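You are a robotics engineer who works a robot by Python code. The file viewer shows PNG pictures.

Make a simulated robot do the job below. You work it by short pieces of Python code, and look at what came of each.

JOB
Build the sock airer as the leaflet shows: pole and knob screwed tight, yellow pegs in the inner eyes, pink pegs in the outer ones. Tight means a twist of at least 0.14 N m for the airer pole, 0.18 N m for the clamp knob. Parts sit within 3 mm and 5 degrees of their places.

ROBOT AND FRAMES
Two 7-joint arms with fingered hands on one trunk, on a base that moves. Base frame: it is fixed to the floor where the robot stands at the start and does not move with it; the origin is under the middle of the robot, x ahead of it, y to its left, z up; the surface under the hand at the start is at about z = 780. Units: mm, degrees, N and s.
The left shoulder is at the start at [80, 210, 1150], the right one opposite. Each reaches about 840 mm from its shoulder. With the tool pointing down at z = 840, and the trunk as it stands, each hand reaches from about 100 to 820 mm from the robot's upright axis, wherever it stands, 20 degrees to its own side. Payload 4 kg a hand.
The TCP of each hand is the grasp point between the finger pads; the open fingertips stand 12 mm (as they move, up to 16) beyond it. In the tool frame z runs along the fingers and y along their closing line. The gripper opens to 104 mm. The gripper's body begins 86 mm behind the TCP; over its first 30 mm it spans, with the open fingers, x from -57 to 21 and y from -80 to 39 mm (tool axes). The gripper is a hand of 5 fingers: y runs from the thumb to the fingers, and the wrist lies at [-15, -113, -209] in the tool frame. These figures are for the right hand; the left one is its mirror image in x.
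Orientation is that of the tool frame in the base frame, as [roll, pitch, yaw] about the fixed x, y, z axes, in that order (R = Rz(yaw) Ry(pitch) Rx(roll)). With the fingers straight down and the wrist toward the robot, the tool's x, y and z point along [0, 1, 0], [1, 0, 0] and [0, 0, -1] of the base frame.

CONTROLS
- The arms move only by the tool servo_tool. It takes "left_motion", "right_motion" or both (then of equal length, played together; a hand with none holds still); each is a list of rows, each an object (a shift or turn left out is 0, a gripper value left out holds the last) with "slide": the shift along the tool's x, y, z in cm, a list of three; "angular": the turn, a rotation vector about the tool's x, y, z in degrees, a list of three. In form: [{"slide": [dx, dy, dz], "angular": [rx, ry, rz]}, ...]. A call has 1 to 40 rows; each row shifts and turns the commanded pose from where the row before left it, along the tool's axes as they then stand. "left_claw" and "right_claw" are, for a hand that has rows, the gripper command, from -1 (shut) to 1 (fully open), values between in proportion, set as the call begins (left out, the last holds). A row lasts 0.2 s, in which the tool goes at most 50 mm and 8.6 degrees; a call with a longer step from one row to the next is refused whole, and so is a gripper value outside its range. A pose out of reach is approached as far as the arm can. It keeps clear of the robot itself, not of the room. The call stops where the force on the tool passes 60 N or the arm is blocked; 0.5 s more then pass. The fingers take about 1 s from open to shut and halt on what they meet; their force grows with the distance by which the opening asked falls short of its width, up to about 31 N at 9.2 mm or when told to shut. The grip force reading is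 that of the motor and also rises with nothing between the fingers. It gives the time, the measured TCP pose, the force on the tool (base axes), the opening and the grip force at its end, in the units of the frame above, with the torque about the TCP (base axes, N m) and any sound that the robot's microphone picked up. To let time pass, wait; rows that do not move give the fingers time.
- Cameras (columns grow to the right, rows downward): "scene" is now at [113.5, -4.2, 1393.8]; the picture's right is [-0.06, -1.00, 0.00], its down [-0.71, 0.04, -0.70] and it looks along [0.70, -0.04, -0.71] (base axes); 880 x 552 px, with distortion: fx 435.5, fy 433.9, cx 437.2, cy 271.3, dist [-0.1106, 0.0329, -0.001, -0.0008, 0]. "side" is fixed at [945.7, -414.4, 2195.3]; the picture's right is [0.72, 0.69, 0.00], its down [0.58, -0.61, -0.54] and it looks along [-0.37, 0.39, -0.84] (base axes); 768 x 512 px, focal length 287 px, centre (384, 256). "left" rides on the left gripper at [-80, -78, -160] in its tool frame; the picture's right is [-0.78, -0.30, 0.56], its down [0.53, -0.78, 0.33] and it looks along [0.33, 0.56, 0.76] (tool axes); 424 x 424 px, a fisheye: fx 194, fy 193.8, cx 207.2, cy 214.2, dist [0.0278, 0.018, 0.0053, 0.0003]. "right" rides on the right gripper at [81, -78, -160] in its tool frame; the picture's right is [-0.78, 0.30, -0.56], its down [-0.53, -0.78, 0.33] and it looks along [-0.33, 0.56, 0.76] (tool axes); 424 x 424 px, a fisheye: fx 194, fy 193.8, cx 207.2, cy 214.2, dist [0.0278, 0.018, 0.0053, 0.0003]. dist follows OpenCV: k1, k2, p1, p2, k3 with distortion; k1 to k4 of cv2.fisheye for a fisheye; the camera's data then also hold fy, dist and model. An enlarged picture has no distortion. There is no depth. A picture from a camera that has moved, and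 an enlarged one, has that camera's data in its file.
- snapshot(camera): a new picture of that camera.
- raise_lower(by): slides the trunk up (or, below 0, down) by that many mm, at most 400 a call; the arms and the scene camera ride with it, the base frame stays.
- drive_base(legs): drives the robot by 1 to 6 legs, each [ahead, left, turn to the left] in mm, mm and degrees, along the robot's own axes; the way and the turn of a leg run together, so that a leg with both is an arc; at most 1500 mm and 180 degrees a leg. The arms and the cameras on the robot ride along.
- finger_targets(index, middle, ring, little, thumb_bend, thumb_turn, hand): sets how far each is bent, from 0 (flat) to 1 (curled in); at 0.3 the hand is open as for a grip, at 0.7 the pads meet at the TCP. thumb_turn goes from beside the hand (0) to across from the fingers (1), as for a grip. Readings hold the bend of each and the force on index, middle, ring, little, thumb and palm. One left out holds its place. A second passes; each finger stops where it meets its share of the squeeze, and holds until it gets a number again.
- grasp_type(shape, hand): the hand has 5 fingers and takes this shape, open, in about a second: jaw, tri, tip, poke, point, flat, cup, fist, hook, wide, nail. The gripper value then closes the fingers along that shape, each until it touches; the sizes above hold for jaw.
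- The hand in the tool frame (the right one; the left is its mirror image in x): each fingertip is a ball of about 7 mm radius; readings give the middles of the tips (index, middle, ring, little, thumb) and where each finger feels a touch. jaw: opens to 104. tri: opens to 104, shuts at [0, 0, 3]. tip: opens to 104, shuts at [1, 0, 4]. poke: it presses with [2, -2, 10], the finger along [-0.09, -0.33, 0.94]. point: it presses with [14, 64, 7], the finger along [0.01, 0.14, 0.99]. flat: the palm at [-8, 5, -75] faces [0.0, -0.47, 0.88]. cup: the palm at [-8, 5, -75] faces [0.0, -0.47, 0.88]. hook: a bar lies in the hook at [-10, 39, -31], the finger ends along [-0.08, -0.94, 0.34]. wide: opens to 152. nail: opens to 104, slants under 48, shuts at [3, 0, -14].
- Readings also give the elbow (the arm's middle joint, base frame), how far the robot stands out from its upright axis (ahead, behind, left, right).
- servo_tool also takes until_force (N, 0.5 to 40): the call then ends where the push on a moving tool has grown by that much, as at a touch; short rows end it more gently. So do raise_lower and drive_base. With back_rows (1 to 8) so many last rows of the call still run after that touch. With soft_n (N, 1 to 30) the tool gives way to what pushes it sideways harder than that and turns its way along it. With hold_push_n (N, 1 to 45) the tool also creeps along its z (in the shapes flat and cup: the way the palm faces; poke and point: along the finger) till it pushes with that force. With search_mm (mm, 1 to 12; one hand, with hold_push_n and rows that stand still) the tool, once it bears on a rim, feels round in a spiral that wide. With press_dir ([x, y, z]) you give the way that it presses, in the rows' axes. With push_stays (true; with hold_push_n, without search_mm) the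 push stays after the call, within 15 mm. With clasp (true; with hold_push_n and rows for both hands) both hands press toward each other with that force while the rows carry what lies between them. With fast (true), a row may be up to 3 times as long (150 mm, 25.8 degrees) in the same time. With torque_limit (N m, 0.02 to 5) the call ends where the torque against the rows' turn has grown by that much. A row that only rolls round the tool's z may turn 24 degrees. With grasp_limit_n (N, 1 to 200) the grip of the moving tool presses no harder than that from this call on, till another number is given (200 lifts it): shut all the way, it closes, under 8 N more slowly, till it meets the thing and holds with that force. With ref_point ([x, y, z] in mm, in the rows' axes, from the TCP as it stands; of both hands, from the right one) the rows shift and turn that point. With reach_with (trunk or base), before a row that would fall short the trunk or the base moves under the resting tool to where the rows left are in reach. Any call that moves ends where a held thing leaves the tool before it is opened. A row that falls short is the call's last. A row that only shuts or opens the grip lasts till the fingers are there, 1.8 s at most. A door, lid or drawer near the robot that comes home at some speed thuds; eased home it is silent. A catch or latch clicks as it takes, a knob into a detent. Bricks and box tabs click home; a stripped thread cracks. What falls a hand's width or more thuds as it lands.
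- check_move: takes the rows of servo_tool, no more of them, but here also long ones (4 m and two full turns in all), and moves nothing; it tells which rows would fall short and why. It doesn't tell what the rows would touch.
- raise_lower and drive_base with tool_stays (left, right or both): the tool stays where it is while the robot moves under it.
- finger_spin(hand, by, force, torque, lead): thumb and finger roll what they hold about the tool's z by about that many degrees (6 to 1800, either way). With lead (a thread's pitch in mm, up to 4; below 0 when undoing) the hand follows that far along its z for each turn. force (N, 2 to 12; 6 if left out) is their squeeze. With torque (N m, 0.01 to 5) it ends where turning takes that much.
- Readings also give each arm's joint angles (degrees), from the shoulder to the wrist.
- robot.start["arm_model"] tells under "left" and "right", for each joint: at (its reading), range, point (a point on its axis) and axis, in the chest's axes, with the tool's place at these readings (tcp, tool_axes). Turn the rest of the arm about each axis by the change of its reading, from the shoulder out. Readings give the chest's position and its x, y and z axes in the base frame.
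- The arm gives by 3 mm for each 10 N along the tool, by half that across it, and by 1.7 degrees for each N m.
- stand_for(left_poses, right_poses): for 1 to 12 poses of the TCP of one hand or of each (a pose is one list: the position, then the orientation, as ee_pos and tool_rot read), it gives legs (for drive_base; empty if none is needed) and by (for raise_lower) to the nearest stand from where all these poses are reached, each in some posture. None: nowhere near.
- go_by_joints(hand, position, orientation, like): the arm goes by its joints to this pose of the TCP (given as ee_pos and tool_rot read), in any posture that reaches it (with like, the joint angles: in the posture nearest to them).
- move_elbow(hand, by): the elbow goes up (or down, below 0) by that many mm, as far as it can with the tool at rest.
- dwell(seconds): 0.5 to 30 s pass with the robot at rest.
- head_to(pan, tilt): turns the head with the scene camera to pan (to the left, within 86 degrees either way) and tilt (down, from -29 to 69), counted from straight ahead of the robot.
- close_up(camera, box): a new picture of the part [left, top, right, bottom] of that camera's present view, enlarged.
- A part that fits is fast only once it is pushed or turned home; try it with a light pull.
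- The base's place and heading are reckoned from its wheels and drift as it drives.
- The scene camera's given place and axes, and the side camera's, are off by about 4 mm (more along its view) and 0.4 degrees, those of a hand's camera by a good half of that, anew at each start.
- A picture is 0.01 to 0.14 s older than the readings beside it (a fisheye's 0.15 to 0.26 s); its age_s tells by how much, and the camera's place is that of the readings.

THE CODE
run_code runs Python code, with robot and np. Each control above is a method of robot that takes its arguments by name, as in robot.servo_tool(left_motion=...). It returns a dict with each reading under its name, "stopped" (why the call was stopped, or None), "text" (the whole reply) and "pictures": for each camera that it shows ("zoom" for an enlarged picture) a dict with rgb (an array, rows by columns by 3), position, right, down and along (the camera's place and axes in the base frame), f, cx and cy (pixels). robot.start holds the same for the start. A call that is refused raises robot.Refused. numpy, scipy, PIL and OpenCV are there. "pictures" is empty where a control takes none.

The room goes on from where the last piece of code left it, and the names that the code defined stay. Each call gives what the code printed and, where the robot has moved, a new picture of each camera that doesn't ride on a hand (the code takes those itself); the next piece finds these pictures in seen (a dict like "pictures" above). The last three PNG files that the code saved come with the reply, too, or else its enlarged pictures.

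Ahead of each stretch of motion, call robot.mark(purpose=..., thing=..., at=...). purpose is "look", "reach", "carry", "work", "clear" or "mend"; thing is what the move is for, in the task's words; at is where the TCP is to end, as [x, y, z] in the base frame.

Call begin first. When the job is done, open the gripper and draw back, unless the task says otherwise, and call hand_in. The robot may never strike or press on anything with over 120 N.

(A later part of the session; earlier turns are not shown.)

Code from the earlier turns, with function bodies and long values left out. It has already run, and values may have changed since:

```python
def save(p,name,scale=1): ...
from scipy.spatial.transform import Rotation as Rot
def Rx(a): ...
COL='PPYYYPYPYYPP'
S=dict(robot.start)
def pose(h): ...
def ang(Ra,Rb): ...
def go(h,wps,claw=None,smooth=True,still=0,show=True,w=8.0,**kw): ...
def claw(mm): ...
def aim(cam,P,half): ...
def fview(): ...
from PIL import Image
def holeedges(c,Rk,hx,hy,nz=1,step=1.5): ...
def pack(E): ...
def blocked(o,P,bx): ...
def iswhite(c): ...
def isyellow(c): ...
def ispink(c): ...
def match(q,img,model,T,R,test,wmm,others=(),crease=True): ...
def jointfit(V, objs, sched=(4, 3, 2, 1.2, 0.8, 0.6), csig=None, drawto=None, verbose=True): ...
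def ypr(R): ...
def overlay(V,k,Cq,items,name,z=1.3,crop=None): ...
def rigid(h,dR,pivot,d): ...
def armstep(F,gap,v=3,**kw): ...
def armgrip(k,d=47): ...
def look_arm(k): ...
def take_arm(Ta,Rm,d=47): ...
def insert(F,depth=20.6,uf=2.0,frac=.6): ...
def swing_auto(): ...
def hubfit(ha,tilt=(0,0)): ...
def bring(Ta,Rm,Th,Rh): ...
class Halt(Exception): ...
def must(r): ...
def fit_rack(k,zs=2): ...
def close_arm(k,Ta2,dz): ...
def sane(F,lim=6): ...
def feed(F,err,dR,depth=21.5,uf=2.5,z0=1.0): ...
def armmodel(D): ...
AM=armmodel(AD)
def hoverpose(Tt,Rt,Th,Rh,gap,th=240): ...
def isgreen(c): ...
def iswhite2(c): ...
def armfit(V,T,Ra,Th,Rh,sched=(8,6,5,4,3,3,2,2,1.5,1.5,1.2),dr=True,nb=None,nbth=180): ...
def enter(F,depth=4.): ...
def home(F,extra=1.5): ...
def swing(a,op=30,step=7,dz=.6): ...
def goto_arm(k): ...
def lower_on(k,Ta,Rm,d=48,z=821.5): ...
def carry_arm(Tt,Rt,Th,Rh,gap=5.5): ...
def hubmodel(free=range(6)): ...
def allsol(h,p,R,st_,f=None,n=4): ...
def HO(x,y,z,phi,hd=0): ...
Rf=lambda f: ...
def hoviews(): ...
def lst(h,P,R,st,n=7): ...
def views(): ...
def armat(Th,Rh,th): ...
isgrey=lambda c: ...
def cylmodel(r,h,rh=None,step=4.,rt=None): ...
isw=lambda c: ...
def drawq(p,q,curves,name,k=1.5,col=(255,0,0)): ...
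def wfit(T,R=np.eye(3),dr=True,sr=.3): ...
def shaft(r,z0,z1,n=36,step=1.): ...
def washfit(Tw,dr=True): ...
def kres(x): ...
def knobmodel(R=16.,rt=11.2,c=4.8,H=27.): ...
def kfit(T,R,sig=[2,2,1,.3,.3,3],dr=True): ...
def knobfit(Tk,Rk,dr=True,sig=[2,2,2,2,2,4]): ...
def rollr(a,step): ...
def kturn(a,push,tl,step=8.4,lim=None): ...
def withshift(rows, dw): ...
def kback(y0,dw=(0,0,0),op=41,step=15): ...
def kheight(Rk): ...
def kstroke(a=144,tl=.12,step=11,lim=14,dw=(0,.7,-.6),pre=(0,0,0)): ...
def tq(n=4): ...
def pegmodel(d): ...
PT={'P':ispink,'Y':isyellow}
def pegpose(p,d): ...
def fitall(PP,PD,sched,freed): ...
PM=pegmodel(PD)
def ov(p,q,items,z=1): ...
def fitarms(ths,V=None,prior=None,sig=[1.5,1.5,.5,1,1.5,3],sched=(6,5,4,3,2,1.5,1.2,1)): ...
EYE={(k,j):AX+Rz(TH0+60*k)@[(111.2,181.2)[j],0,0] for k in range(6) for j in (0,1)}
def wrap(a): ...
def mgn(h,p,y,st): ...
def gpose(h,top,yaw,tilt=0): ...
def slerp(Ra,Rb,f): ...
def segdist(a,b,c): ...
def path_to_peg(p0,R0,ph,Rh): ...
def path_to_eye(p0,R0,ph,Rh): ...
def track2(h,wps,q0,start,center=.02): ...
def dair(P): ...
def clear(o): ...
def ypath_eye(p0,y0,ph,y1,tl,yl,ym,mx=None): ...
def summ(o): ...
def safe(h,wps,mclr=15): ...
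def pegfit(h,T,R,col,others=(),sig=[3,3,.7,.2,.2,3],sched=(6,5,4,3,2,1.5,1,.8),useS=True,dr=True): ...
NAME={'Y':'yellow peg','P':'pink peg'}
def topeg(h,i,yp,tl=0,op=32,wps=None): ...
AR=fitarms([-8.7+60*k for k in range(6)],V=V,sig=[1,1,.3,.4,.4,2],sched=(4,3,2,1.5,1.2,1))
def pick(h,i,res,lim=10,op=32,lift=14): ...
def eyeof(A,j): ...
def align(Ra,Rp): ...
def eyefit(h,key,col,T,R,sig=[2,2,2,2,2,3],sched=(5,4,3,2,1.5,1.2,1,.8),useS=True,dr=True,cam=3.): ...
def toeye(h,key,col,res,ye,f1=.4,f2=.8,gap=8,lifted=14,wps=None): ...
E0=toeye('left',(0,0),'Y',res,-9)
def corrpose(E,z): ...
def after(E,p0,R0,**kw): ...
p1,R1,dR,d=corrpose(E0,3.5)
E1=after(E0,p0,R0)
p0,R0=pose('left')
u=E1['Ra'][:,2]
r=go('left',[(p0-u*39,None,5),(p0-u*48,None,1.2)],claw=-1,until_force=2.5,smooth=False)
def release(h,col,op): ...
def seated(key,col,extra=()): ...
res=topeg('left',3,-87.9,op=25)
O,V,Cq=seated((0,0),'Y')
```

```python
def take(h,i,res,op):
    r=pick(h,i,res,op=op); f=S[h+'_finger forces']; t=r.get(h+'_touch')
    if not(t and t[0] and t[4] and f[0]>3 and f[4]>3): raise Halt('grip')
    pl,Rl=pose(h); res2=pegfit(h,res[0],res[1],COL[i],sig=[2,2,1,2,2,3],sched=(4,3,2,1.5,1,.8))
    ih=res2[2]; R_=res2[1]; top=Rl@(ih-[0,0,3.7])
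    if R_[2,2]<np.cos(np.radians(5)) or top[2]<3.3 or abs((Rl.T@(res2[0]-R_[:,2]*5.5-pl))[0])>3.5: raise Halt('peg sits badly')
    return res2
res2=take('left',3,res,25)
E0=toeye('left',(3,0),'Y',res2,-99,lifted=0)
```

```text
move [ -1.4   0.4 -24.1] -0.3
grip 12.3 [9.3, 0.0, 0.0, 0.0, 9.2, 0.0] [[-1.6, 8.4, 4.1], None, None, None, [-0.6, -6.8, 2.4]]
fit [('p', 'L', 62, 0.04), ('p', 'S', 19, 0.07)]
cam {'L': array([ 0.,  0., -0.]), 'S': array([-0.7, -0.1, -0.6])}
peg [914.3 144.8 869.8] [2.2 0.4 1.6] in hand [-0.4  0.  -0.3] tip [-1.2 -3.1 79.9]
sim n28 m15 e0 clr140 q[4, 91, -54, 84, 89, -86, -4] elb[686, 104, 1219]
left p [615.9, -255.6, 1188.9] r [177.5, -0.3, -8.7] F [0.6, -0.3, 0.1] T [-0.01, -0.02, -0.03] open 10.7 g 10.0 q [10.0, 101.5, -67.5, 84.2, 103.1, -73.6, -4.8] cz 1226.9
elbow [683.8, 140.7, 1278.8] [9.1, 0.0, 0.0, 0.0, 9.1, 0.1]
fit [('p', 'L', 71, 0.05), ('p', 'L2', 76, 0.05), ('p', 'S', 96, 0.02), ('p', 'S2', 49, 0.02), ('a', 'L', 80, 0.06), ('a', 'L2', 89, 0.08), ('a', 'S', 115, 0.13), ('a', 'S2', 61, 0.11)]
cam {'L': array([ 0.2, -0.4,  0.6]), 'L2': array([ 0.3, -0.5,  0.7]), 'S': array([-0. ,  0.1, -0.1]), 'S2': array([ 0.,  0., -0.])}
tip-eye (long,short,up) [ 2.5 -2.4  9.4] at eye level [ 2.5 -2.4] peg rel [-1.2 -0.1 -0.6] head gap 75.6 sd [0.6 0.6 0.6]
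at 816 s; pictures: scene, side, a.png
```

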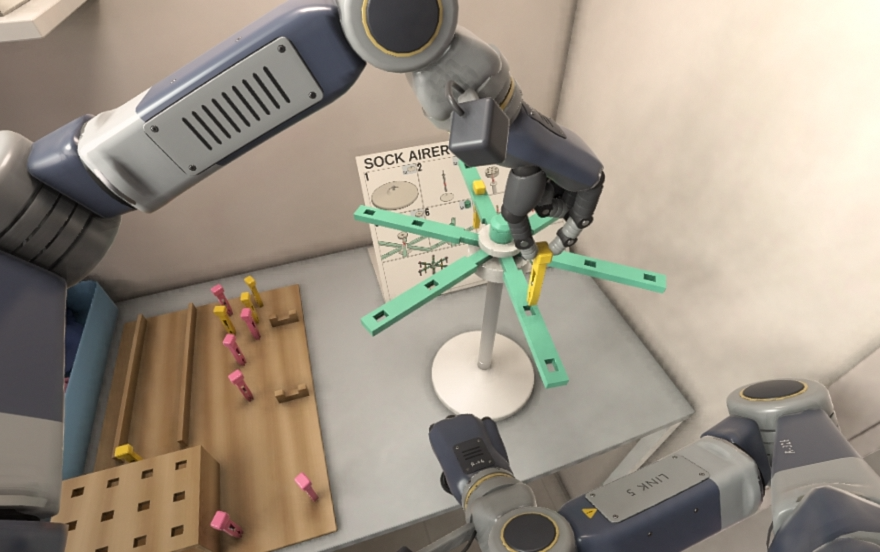

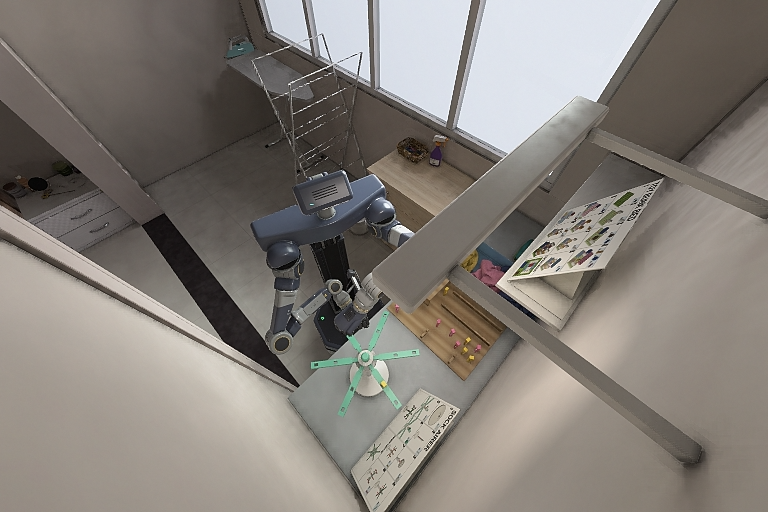

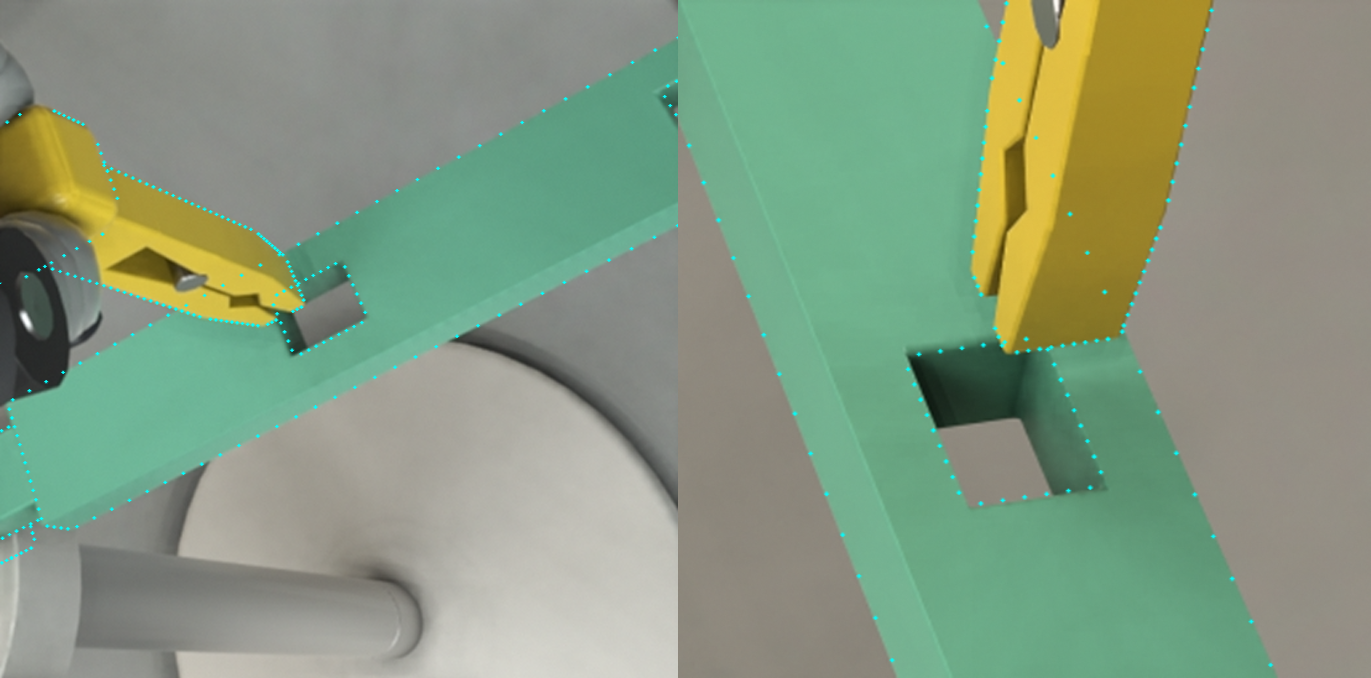

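```python
def insert(E):
    h=E['h']; assert np.hypot(*E['err'][:2])<7 and 3.5<E['err'][2]<16 and ang(E['Ra'],E['R'])<6
    p0,R0=pose(h); z=min(3.5,E['err'][2]-2); p1,R1,dR,d=corrpose(E,z); u=E['Ra'][:,2]
    r=go(h,[(p1,R1,2),(p1-u*(z+4),None,1.6),(p1-u*(z+16),None,3),(p1-u*(z+61),None,5),(p1-u*(z+68),None,1.4)],claw=-1,until_force=2.5,smooth=False,w=1.5)
    print(S[h+'_finger forces'],r.get(h+'_touch'),[v for k,v in r.items() if 'sound' in k])
    E2=after(E,p0,R0); gap=E2['err'][2]+66.2
    if not(-1.5<gap<2.5): raise Halt('not seated')
    return E2
E2=insert(E0)
```

```text
left p [614.1, -254.6, 1112.9] r [178.3, -0.3, -8.1] F [0.8, 0.4, 1.3] T [-0.03, -0.02, -0.01] open 9.7 g 10.2 q [11.8, 93.8, -75.0, 90.6, 95.9, -66.2, -3.4] cz 1227.7
[9.2, 0.0, 0.0, 0.1, 9.3, 0.0] [[-2.2, 8.1, 3.2], None, None, None, [-0.1, -6.9, 2.4]] []
fit [('p', 'L', 41, 0.07), ('p', 'L2', 47, 0.09), ('p', 'S', 66, 0.04), ('p', 'S2', 30, 0.07), ('a', 'L', 48, 0.04), ('a', 'L2', 27, 0.05), ('a', 'S', 35, 0.06), ('a', 'S2', 19, 0.11)]
cam {'L': array([ 1. , -1.6,  0.9]), 'L2': array([ 1.1, -1.8,  0.5]), 'S': array([0.1, 0.1, 0.1]), 'S2': array([ 0.1,  0.1, -0. ])}
tip-eye (long,short,up) [  0.4   0.8 -66.9] at eye level [-0.1 -0.5] peg rel [ 1.1 -0.4 -0.2] head gap -0.7 sd [0.7 0.7 1.1]
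at 821 s; pictures: scene, side, a.png
```

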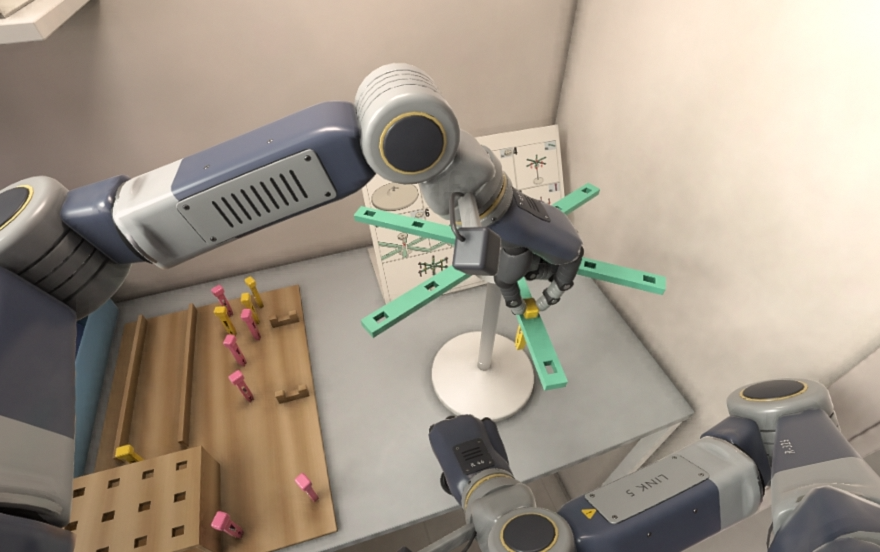

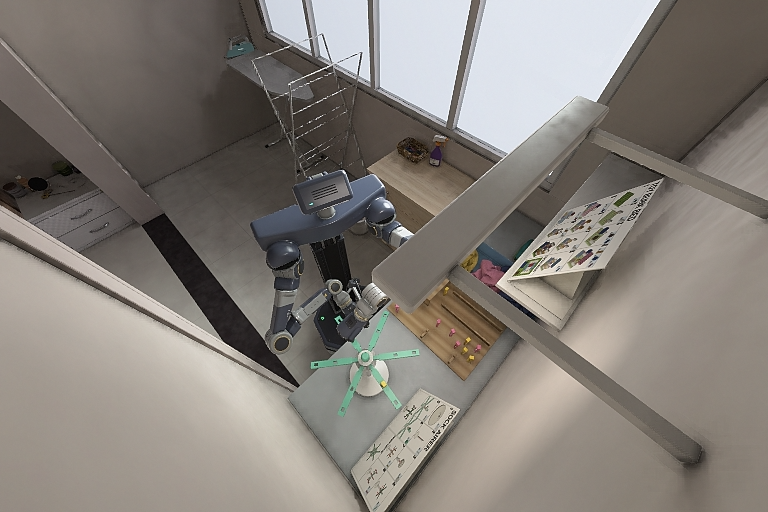

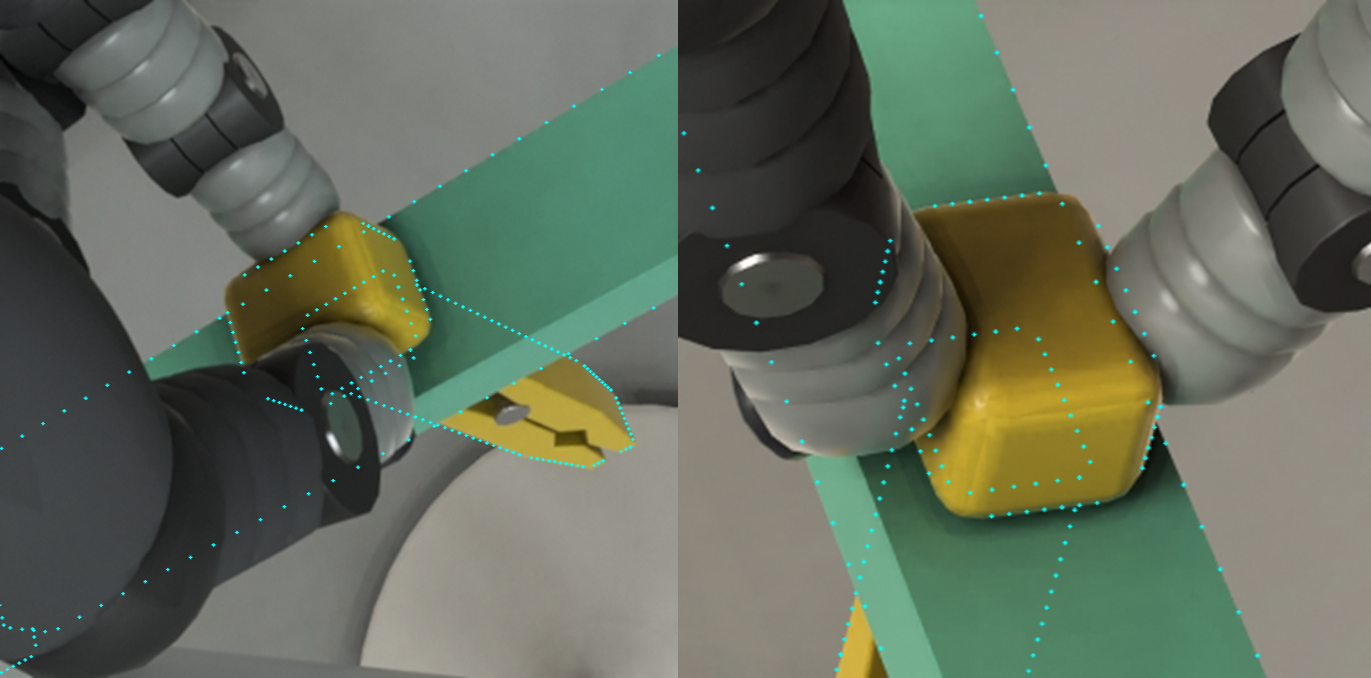

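```python
release('left','Y',25)
res=topeg('left',4,-16.7,op=25)
O,V,Cq=seated((3,0),'Y')
```

```text
sim n24 m27 e0 clr117 q[47, 52, -51, 66, 40, -64, -2] elb[573, 280, 1029]
left p [956.2, 149.7, 894.3] r [-179.8, 0.2, 72.9] F [0.0, 0.0, -0.2] T [0.05, -0.01, 0.0] open 23.8 g 0.0 q [55.5, 71.5, -89.0, 65.8, 65.3, -47.1, 12.6] cz 1228.2
elbow [592.2, 348.4, 1130.6] [[-0.5, 19.4, 3.8], [9.0, -3.8, -46.8], [25.2, -6.9, -56.2], [36.0, -8.0, -61.4], [0.1, -20.4, 2.8]]
fit [('p', 'L', 66, 0.07), ('p', 'S', 85, 0.04)]
cam {'L': array([-0., -0., -0.]), 'S': array([0.1, 0.5, 0.1])}
peg [955.1 149.3 869.8] [ 0.   0.1 73.6] in hand [-0.7 -0.8 24.5] tip [ -0.4  -0.6 104.7]
seated (3, 0) [-0.  -0.4 -0.7] [-0.  -0.2  0.1] eye moved [0.1 0.5 0.1]
at 830 s; pictures: scene, side, a.png
```

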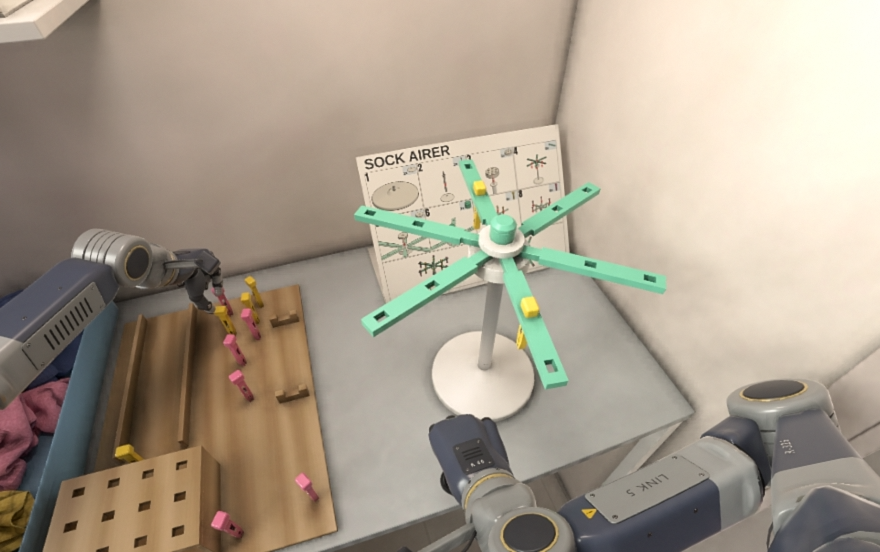

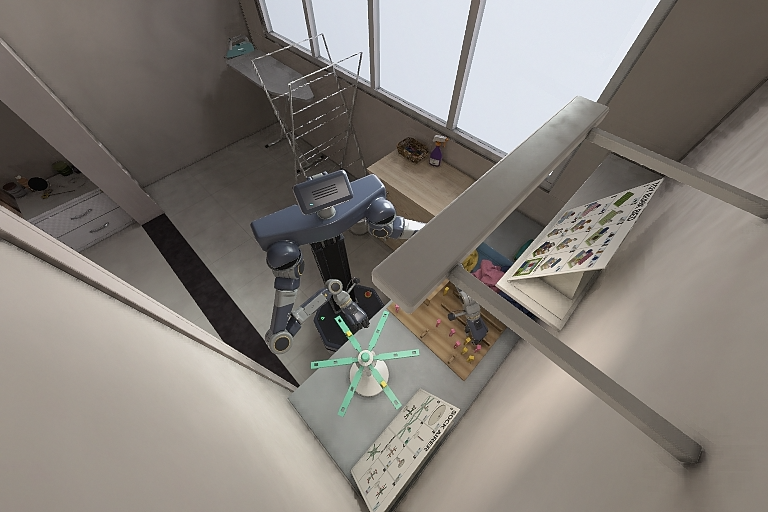

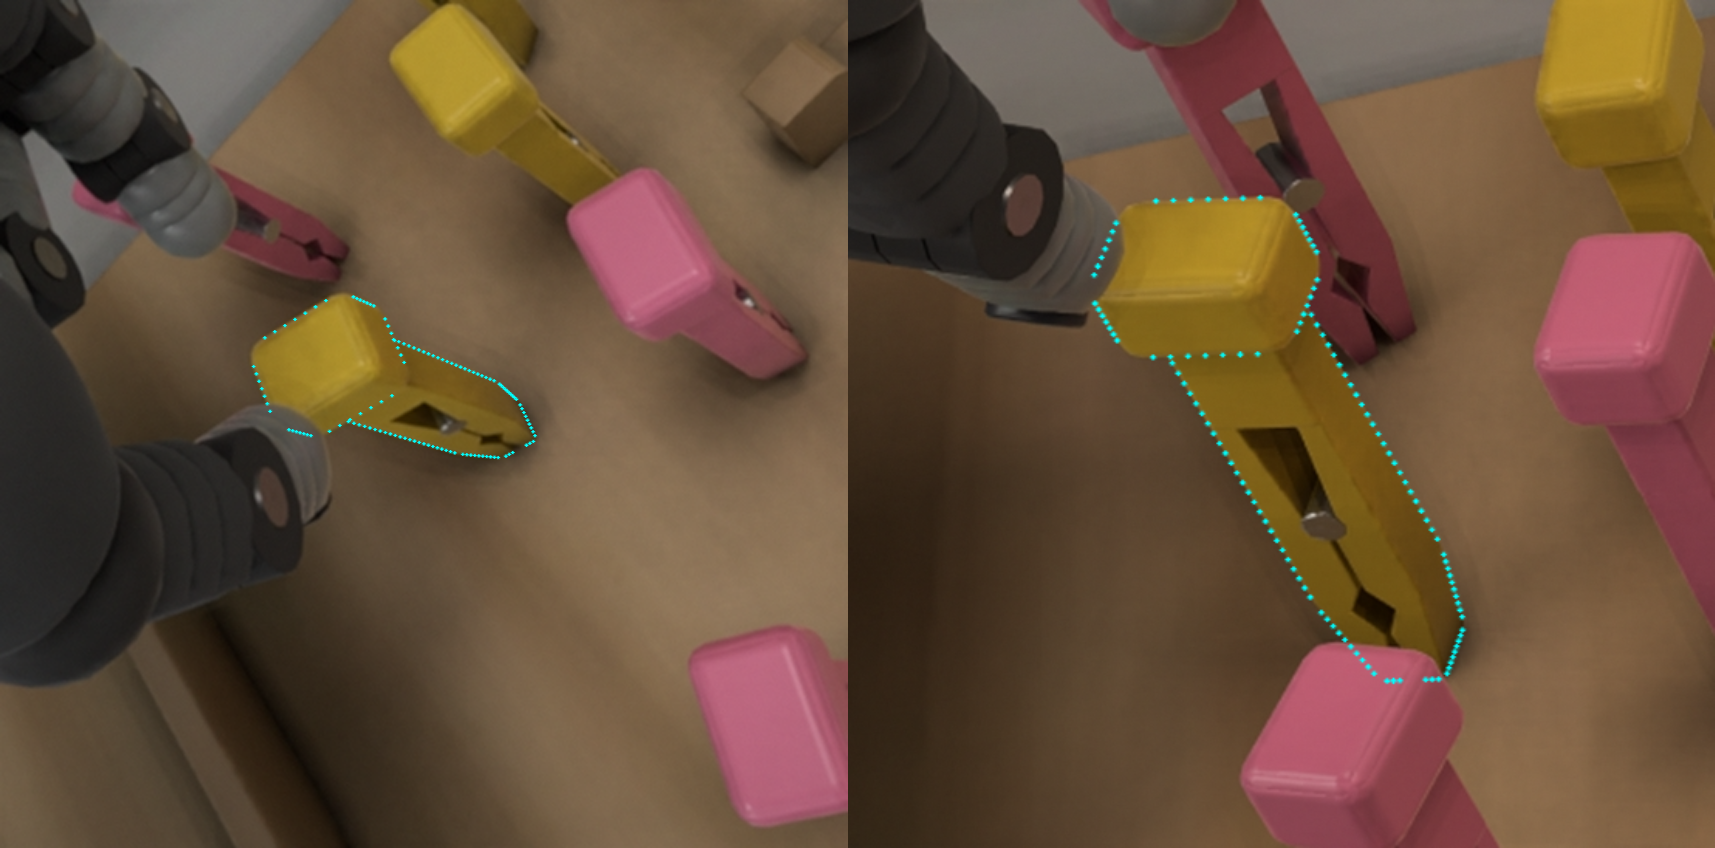

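```python
res2=take('left',4,res,25)
E0=toeye('left',(4,0),'Y',res2,-39,lifted=0)
```

```text
move [  0.   -0.3 -26.3] 0.7
grip 8.3 [10.0, 0.0, 0.0, 0.1, 9.9, 0.1] [[-1.4, 6.4, 4.2], None, None, None, [0.3, -8.7, 2.9]]
fit [('p', 'L', 56, 0.06), ('p', 'S', 59, 0.11)]
cam {'L': array([-0.,  0., -0.]), 'S': array([ 1.2, -0.1,  0.5])}
peg [956.  149.  869.7] [ 0.9 -0.8 72.7] in hand [ 1.   0.9 -1.6] tip [ 1.6  0.2 78.6]
sim n32 m18 e0 clr99 q[-22, 98, -63, 62, 52, -96, 53] elb[637, -17, 1258]
left p [652.0, -357.8, 1190.3] r [178.8, 1.2, 52.6] F [0.4, 0.9, 0.1] T [-0.01, 0.02, 0.01] open 8.3 g 9.5 q [-17.5, 107.5, -79.2, 64.4, 68.7, -87.1, 59.2] cz 1228.3
elbow [640.4, 7.7, 1313.9] [9.7, 0.0, 0.0, 0.0, 9.7, 0.0]
fit [('p', 'L', 53, 0.12), ('p', 'L2', 75, 0.05), ('p', 'S', 83, 0.07), ('p', 'S2', 43, 0.08), ('a', 'L', 77, 0.06), ('a', 'L2', 78, 0.08), ('a', 'S', 133, 0.1), ('a', 'S2', 74, 0.07)]
cam {'L': array([-0.2, -0.9,  0.9]), 'L2': array([-0.3, -0.9,  1.1]), 'S': array([ 0.1,  0. , -0.1]), 'S2': array([ 0.2,  0.1, -0.1])}
tip-eye (long,short,up) [-5.   5.5 12.3] at eye level [-5.   5.5] peg rel [1.2 1.7 2.5] head gap 78.5 sd [0.5 0.4 0.5]
at 840 s; pictures: scene, side, a.png
```

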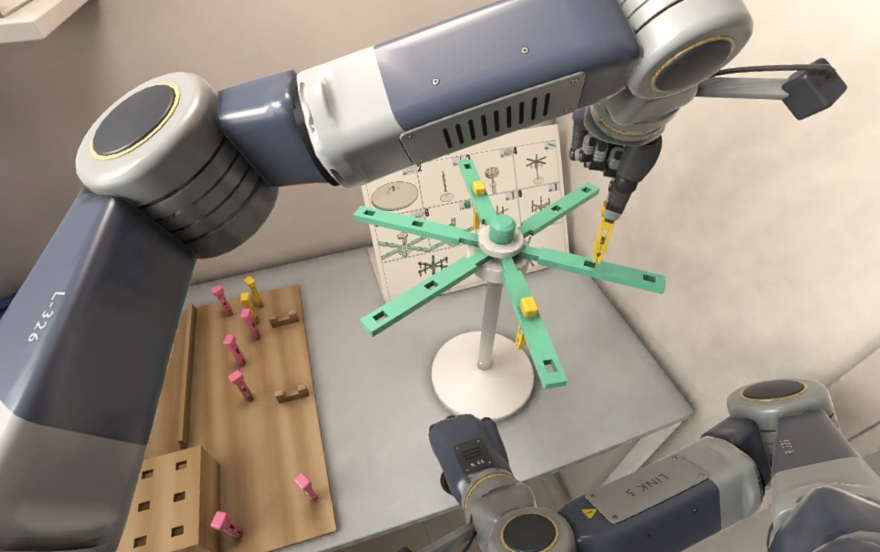

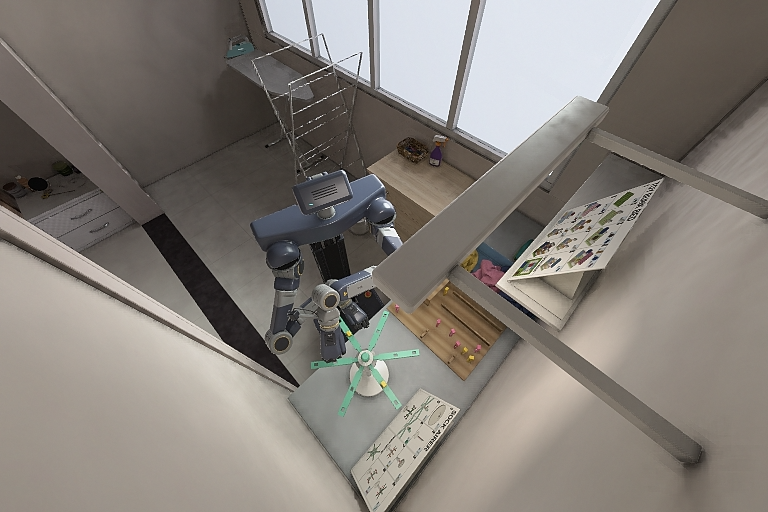

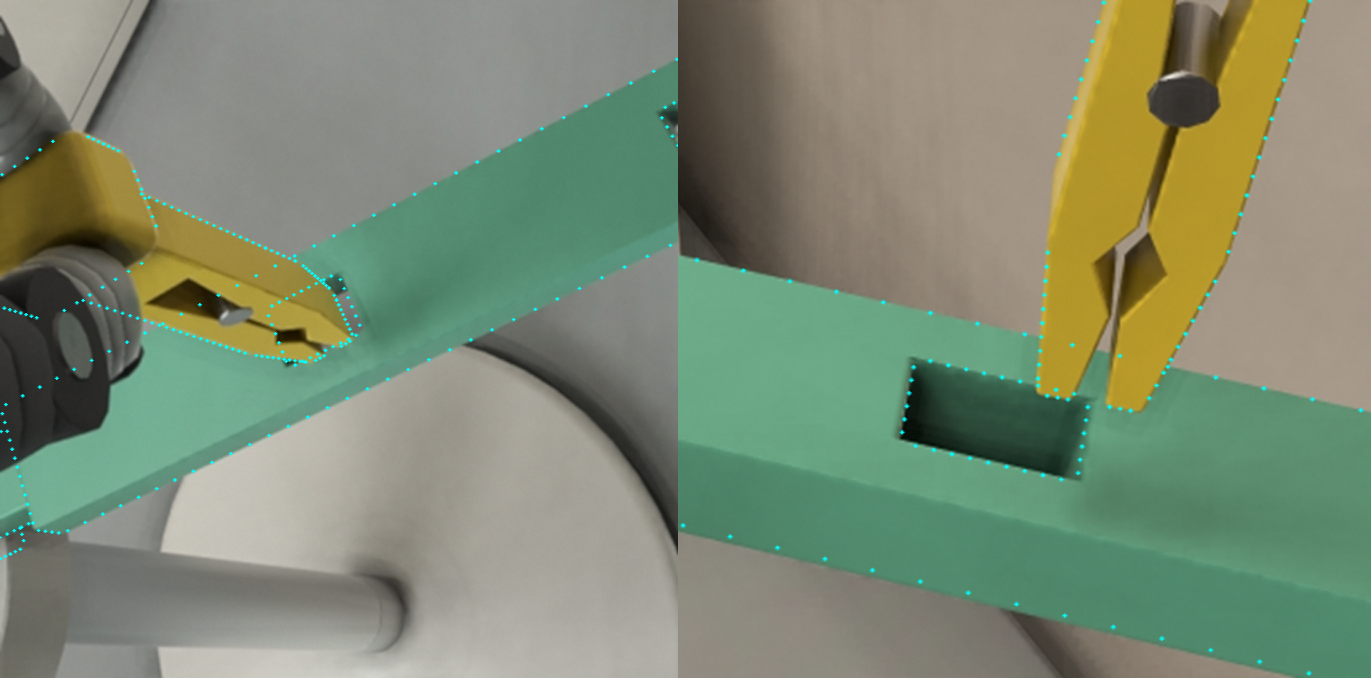

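```python
def recentre(E,z=5.5):
    h=E['h']; p0,R0=pose(h); p1,R1,dR,d=corrpose(E,z)
    must(go(h,[(p1,R1,3)],claw=-1,w=1.5,still=1,show=False)); return after(E,p0,R0)
E0=recentre(E0)
```

```text
fit [('p', 'L', 54, 0.05), ('p', 'L2', 76, 0.07), ('p', 'S', 80, 0.04), ('p', 'S2', 43, 0.06), ('a', 'L', 97, 0.06), ('a', 'L2', 83, 0.08), ('a', 'S', 155, 0.11), ('a', 'S2', 69, 0.07)]
cam {'L': array([-1.9, -0.6,  1.5]), 'L2': array([-1.7, -0.6,  1.1]), 'S': array([ 0.1, -0.1, -0.1]), 'S2': array([ 0.1,  0.1, -0. ])}
tip-eye (long,short,up) [2.  0.6 6.3] at eye level [2.  0.6] peg rel [-0.1  0.1 -2.2] head gap 72.5 sd [0.5 0.4 0.5]
at 841 s; pictures: scene, side, a.png
```

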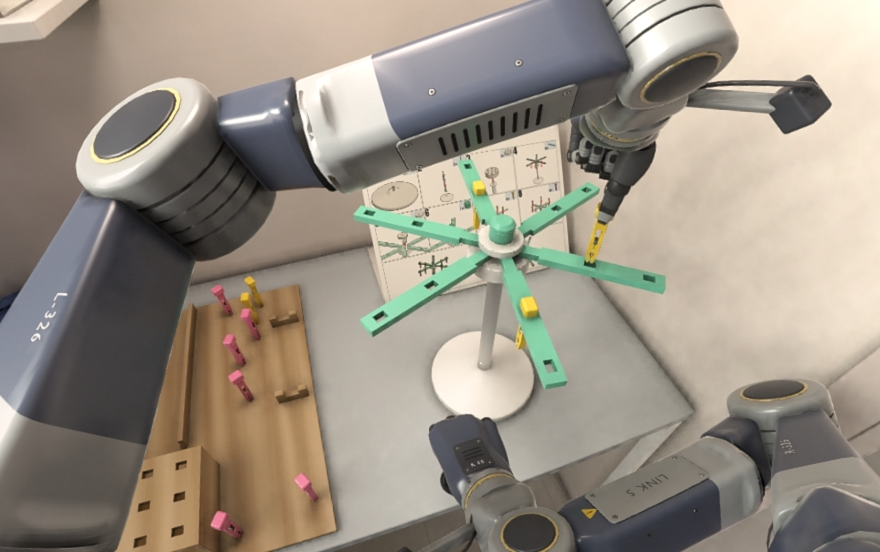

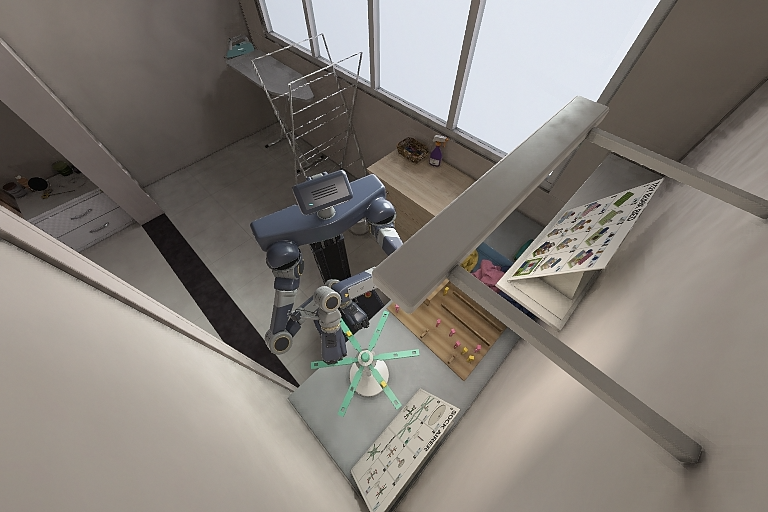

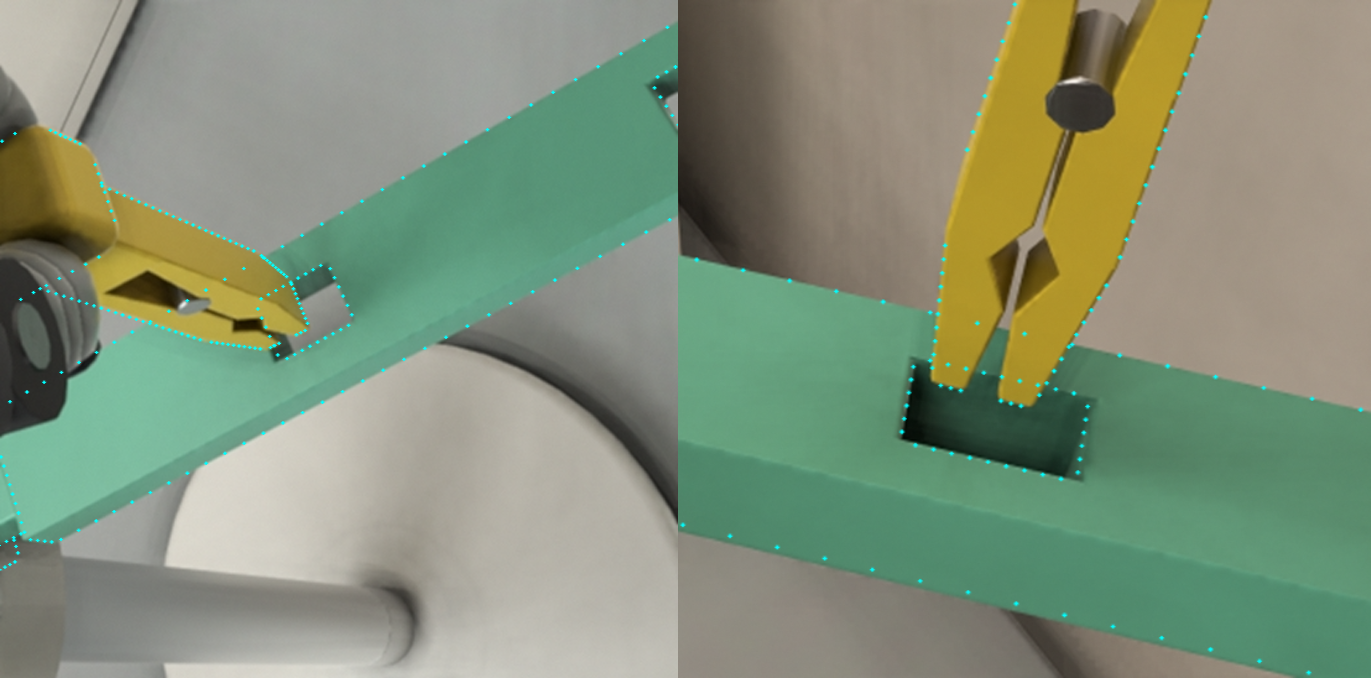

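```python
print(ypr(pose('left')[1]))
E2=insert(E0)
```

```text
[178.1  -0.3  50.6]
STOPPED: stopped in row 7 (left hand): the force on the tool changed by as much as was asked; the commanded pose now lies on the row's line, as far along as the tool got
left p [657.9, -360.0, 1178.5] r [177.9, -0.4, 52.0] F [-0.4, -0.5, 1.3] T [0.01, -0.01, 0.0] open 8.1 g 9.7 q [-17.6, 106.1, -80.3, 65.0, 66.5, -86.0, 59.0] cz 1228.3
[10.1, 0.0, 0.1, 0.1, 10.0, 0.0] [[-0.7, 6.4, 4.1], None, None, None, [-0.2, -8.9, 3.2]] []
fit [('p', 'L', 47, 0.1), ('p', 'L2', 70, 0.07), ('p', 'S', 80, 0.04), ('p', 'S2', 51, 0.05), ('a', 'L', 90, 0.06), ('a', 'L2', 73, 0.11), ('a', 'S', 147, 0.11), ('a', 'S2', 63, 0.09)]
cam {'L': array([-0.8,  0.6,  1.3]), 'L2': array([-0.9,  0.5,  1.3]), 'S': array([ 0. , -0.1, -0. ]), 'S2': array([ 0.1,  0. , -0. ])}
tip-eye (long,short,up) [ 0.2 -3.2  0.2] at eye level [ 0.2 -3.2] peg rel [-2.6 -0.3  1. ] head gap 66.4 sd [0.5 0.4 0.5]
Traceback (most recent call last):
  File "code240", line 2, in <module>
    E2=insert(E0)
  File "code236", line 7, in insert
    if not(-1.5<gap<2.5): raise Halt('not seated')
                          ^^^^^^^^^^^^^^^^^^^^^^^^
Halt: not seated
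at 843 s; pictures: scene, side, a.png
```

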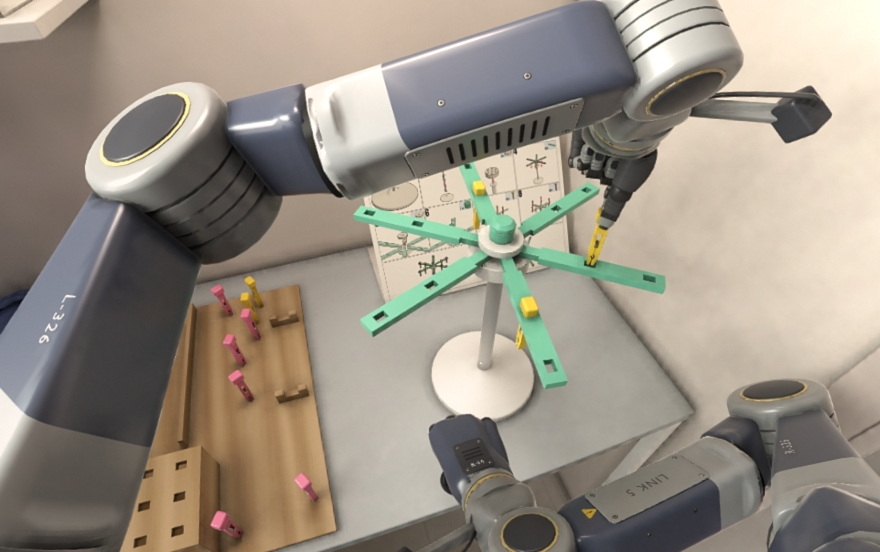

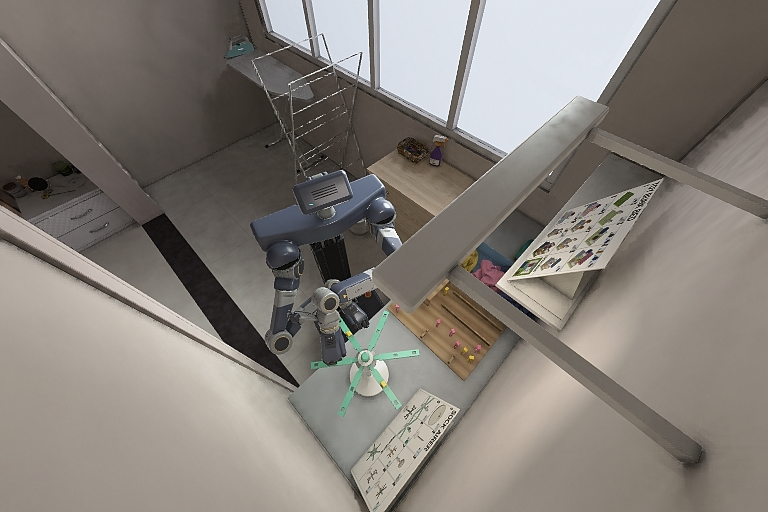

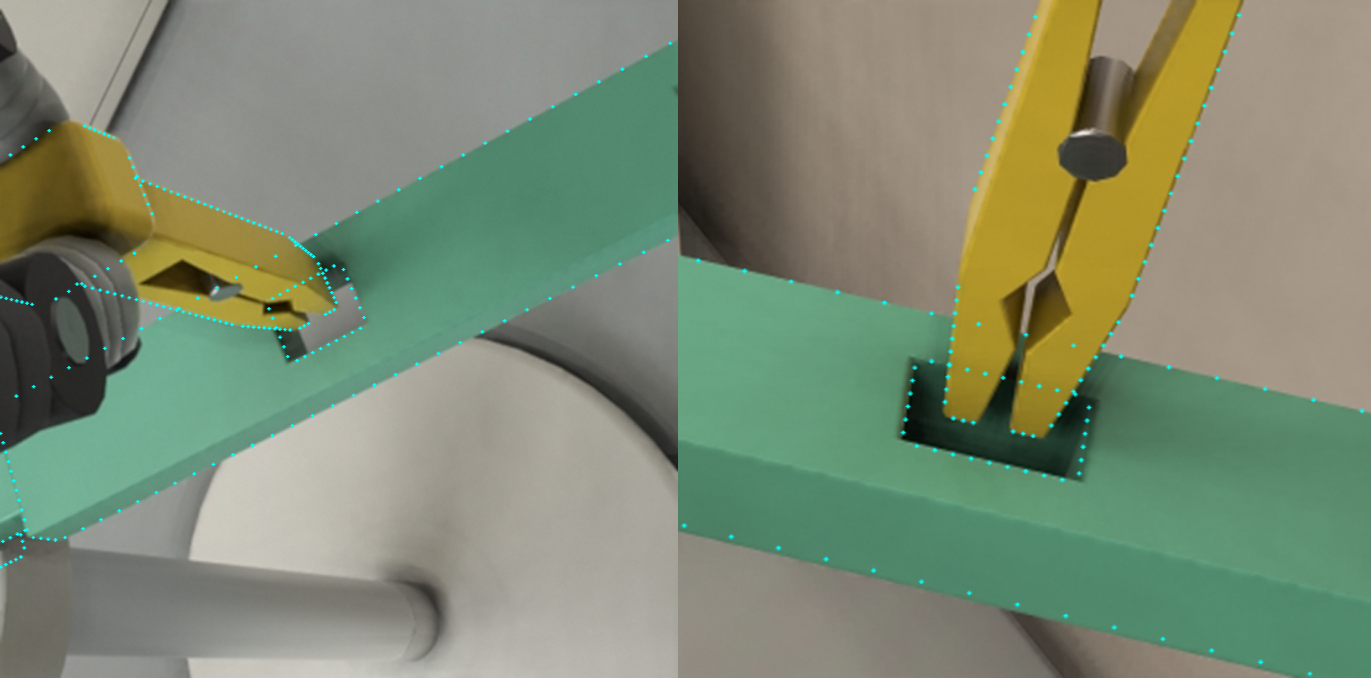

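```python
robot.mark(purpose='mend',thing='yellow peg',at=(EYE[4,0]+[0,0,13]).round().tolist())
Ef=eyefit('left',(4,0),'Y',E0['T']+[0,0,-6],E0['R']@Rx(-2),dr=False)
p0,R0=pose('left'); r=must(go('left',[(p0+[0,0,4.5],None,2.5)],smooth=False,still=1,show=False))
def inh(E):
    k=E['h'][0].upper(); q=E['Cq'][k+'2']; B=np.stack([q['right'],q['down'],q['along']],1); return (B.T@(E['tip']-q['position'])).round(2),(B.T@(E['T']-q['position'])).round(2)
print(inh(E0),inh(Ef))
E1=after(Ef,p0,R0,dr=False); print(inh(E1),S['left_bend'],S['t'])
for i in range(3):
    E1=eyefit('left',(4,0),'Y',E1['T'],E1['R'],dr=False); print(inh(E1),E1['V']['L2'].get('age_s'))
```

```text
tip-eye (long,short,up) [ 0.2 -3.2  0.1] at eye level [ 0.2 -3.2] peg rel [-2.5 -0.3  0.9] head gap 66.4 sd [0.5 0.4 0.5]
(array([ 48.7,  64. , 249.9]), array([  2.5,  35.9, 190.7])) (array([ 47.7,  62.3, 250.8]), array([  2.7,  36.5, 189.6]))
tip-eye (long,short,up) [ 0.3 -2.9  3.3] at eye level [ 0.3 -2.9] peg rel [-2.9 -0.3  1. ] head gap 69.5 sd [0.5 0.4 0.5]
(array([ 47.6,  61.9, 250.5]), array([  2.6,  36.5, 189.1])) [0.67, 1.0, 1.0, 1.0, 0.65, 1.0] 843.8
tip-eye (long,short,up) [ 0.3 -2.8  3.5] at eye level [ 0.3 -2.8] peg rel [-2.8 -0.2  0.9] head gap 69.7 sd [0.5 0.4 0.5]
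(array([ 47.5,  61.8, 250.1]), array([  2.6,  36.3, 188.8])) 0.23
tip-eye (long,short,up) [ 0.3 -2.9  3.4] at eye level [ 0.3 -2.9] peg rel [-2.9 -0.2  1. ] head gap 69.6 sd [0.5 0.4 0.5]
(array([ 47.5,  61.8, 250.3]), array([  2.6,  36.4, 188.9])) 0.23
tip-eye (long,short,up) [ 0.3 -2.9  3.4] at eye level [ 0.3 -2.9] peg rel [-2.9 -0.2  1. ] head gap 69.6 sd [0.5 0.4 0.5]
(array([ 47.6,  61.9, 250.4]), array([  2.6,  36.4, 189.1])) 0.23
at 844 s; pictures: scene, side, 1581_zoom.png, 1583_zoom.png, 1585_zoom.png
```

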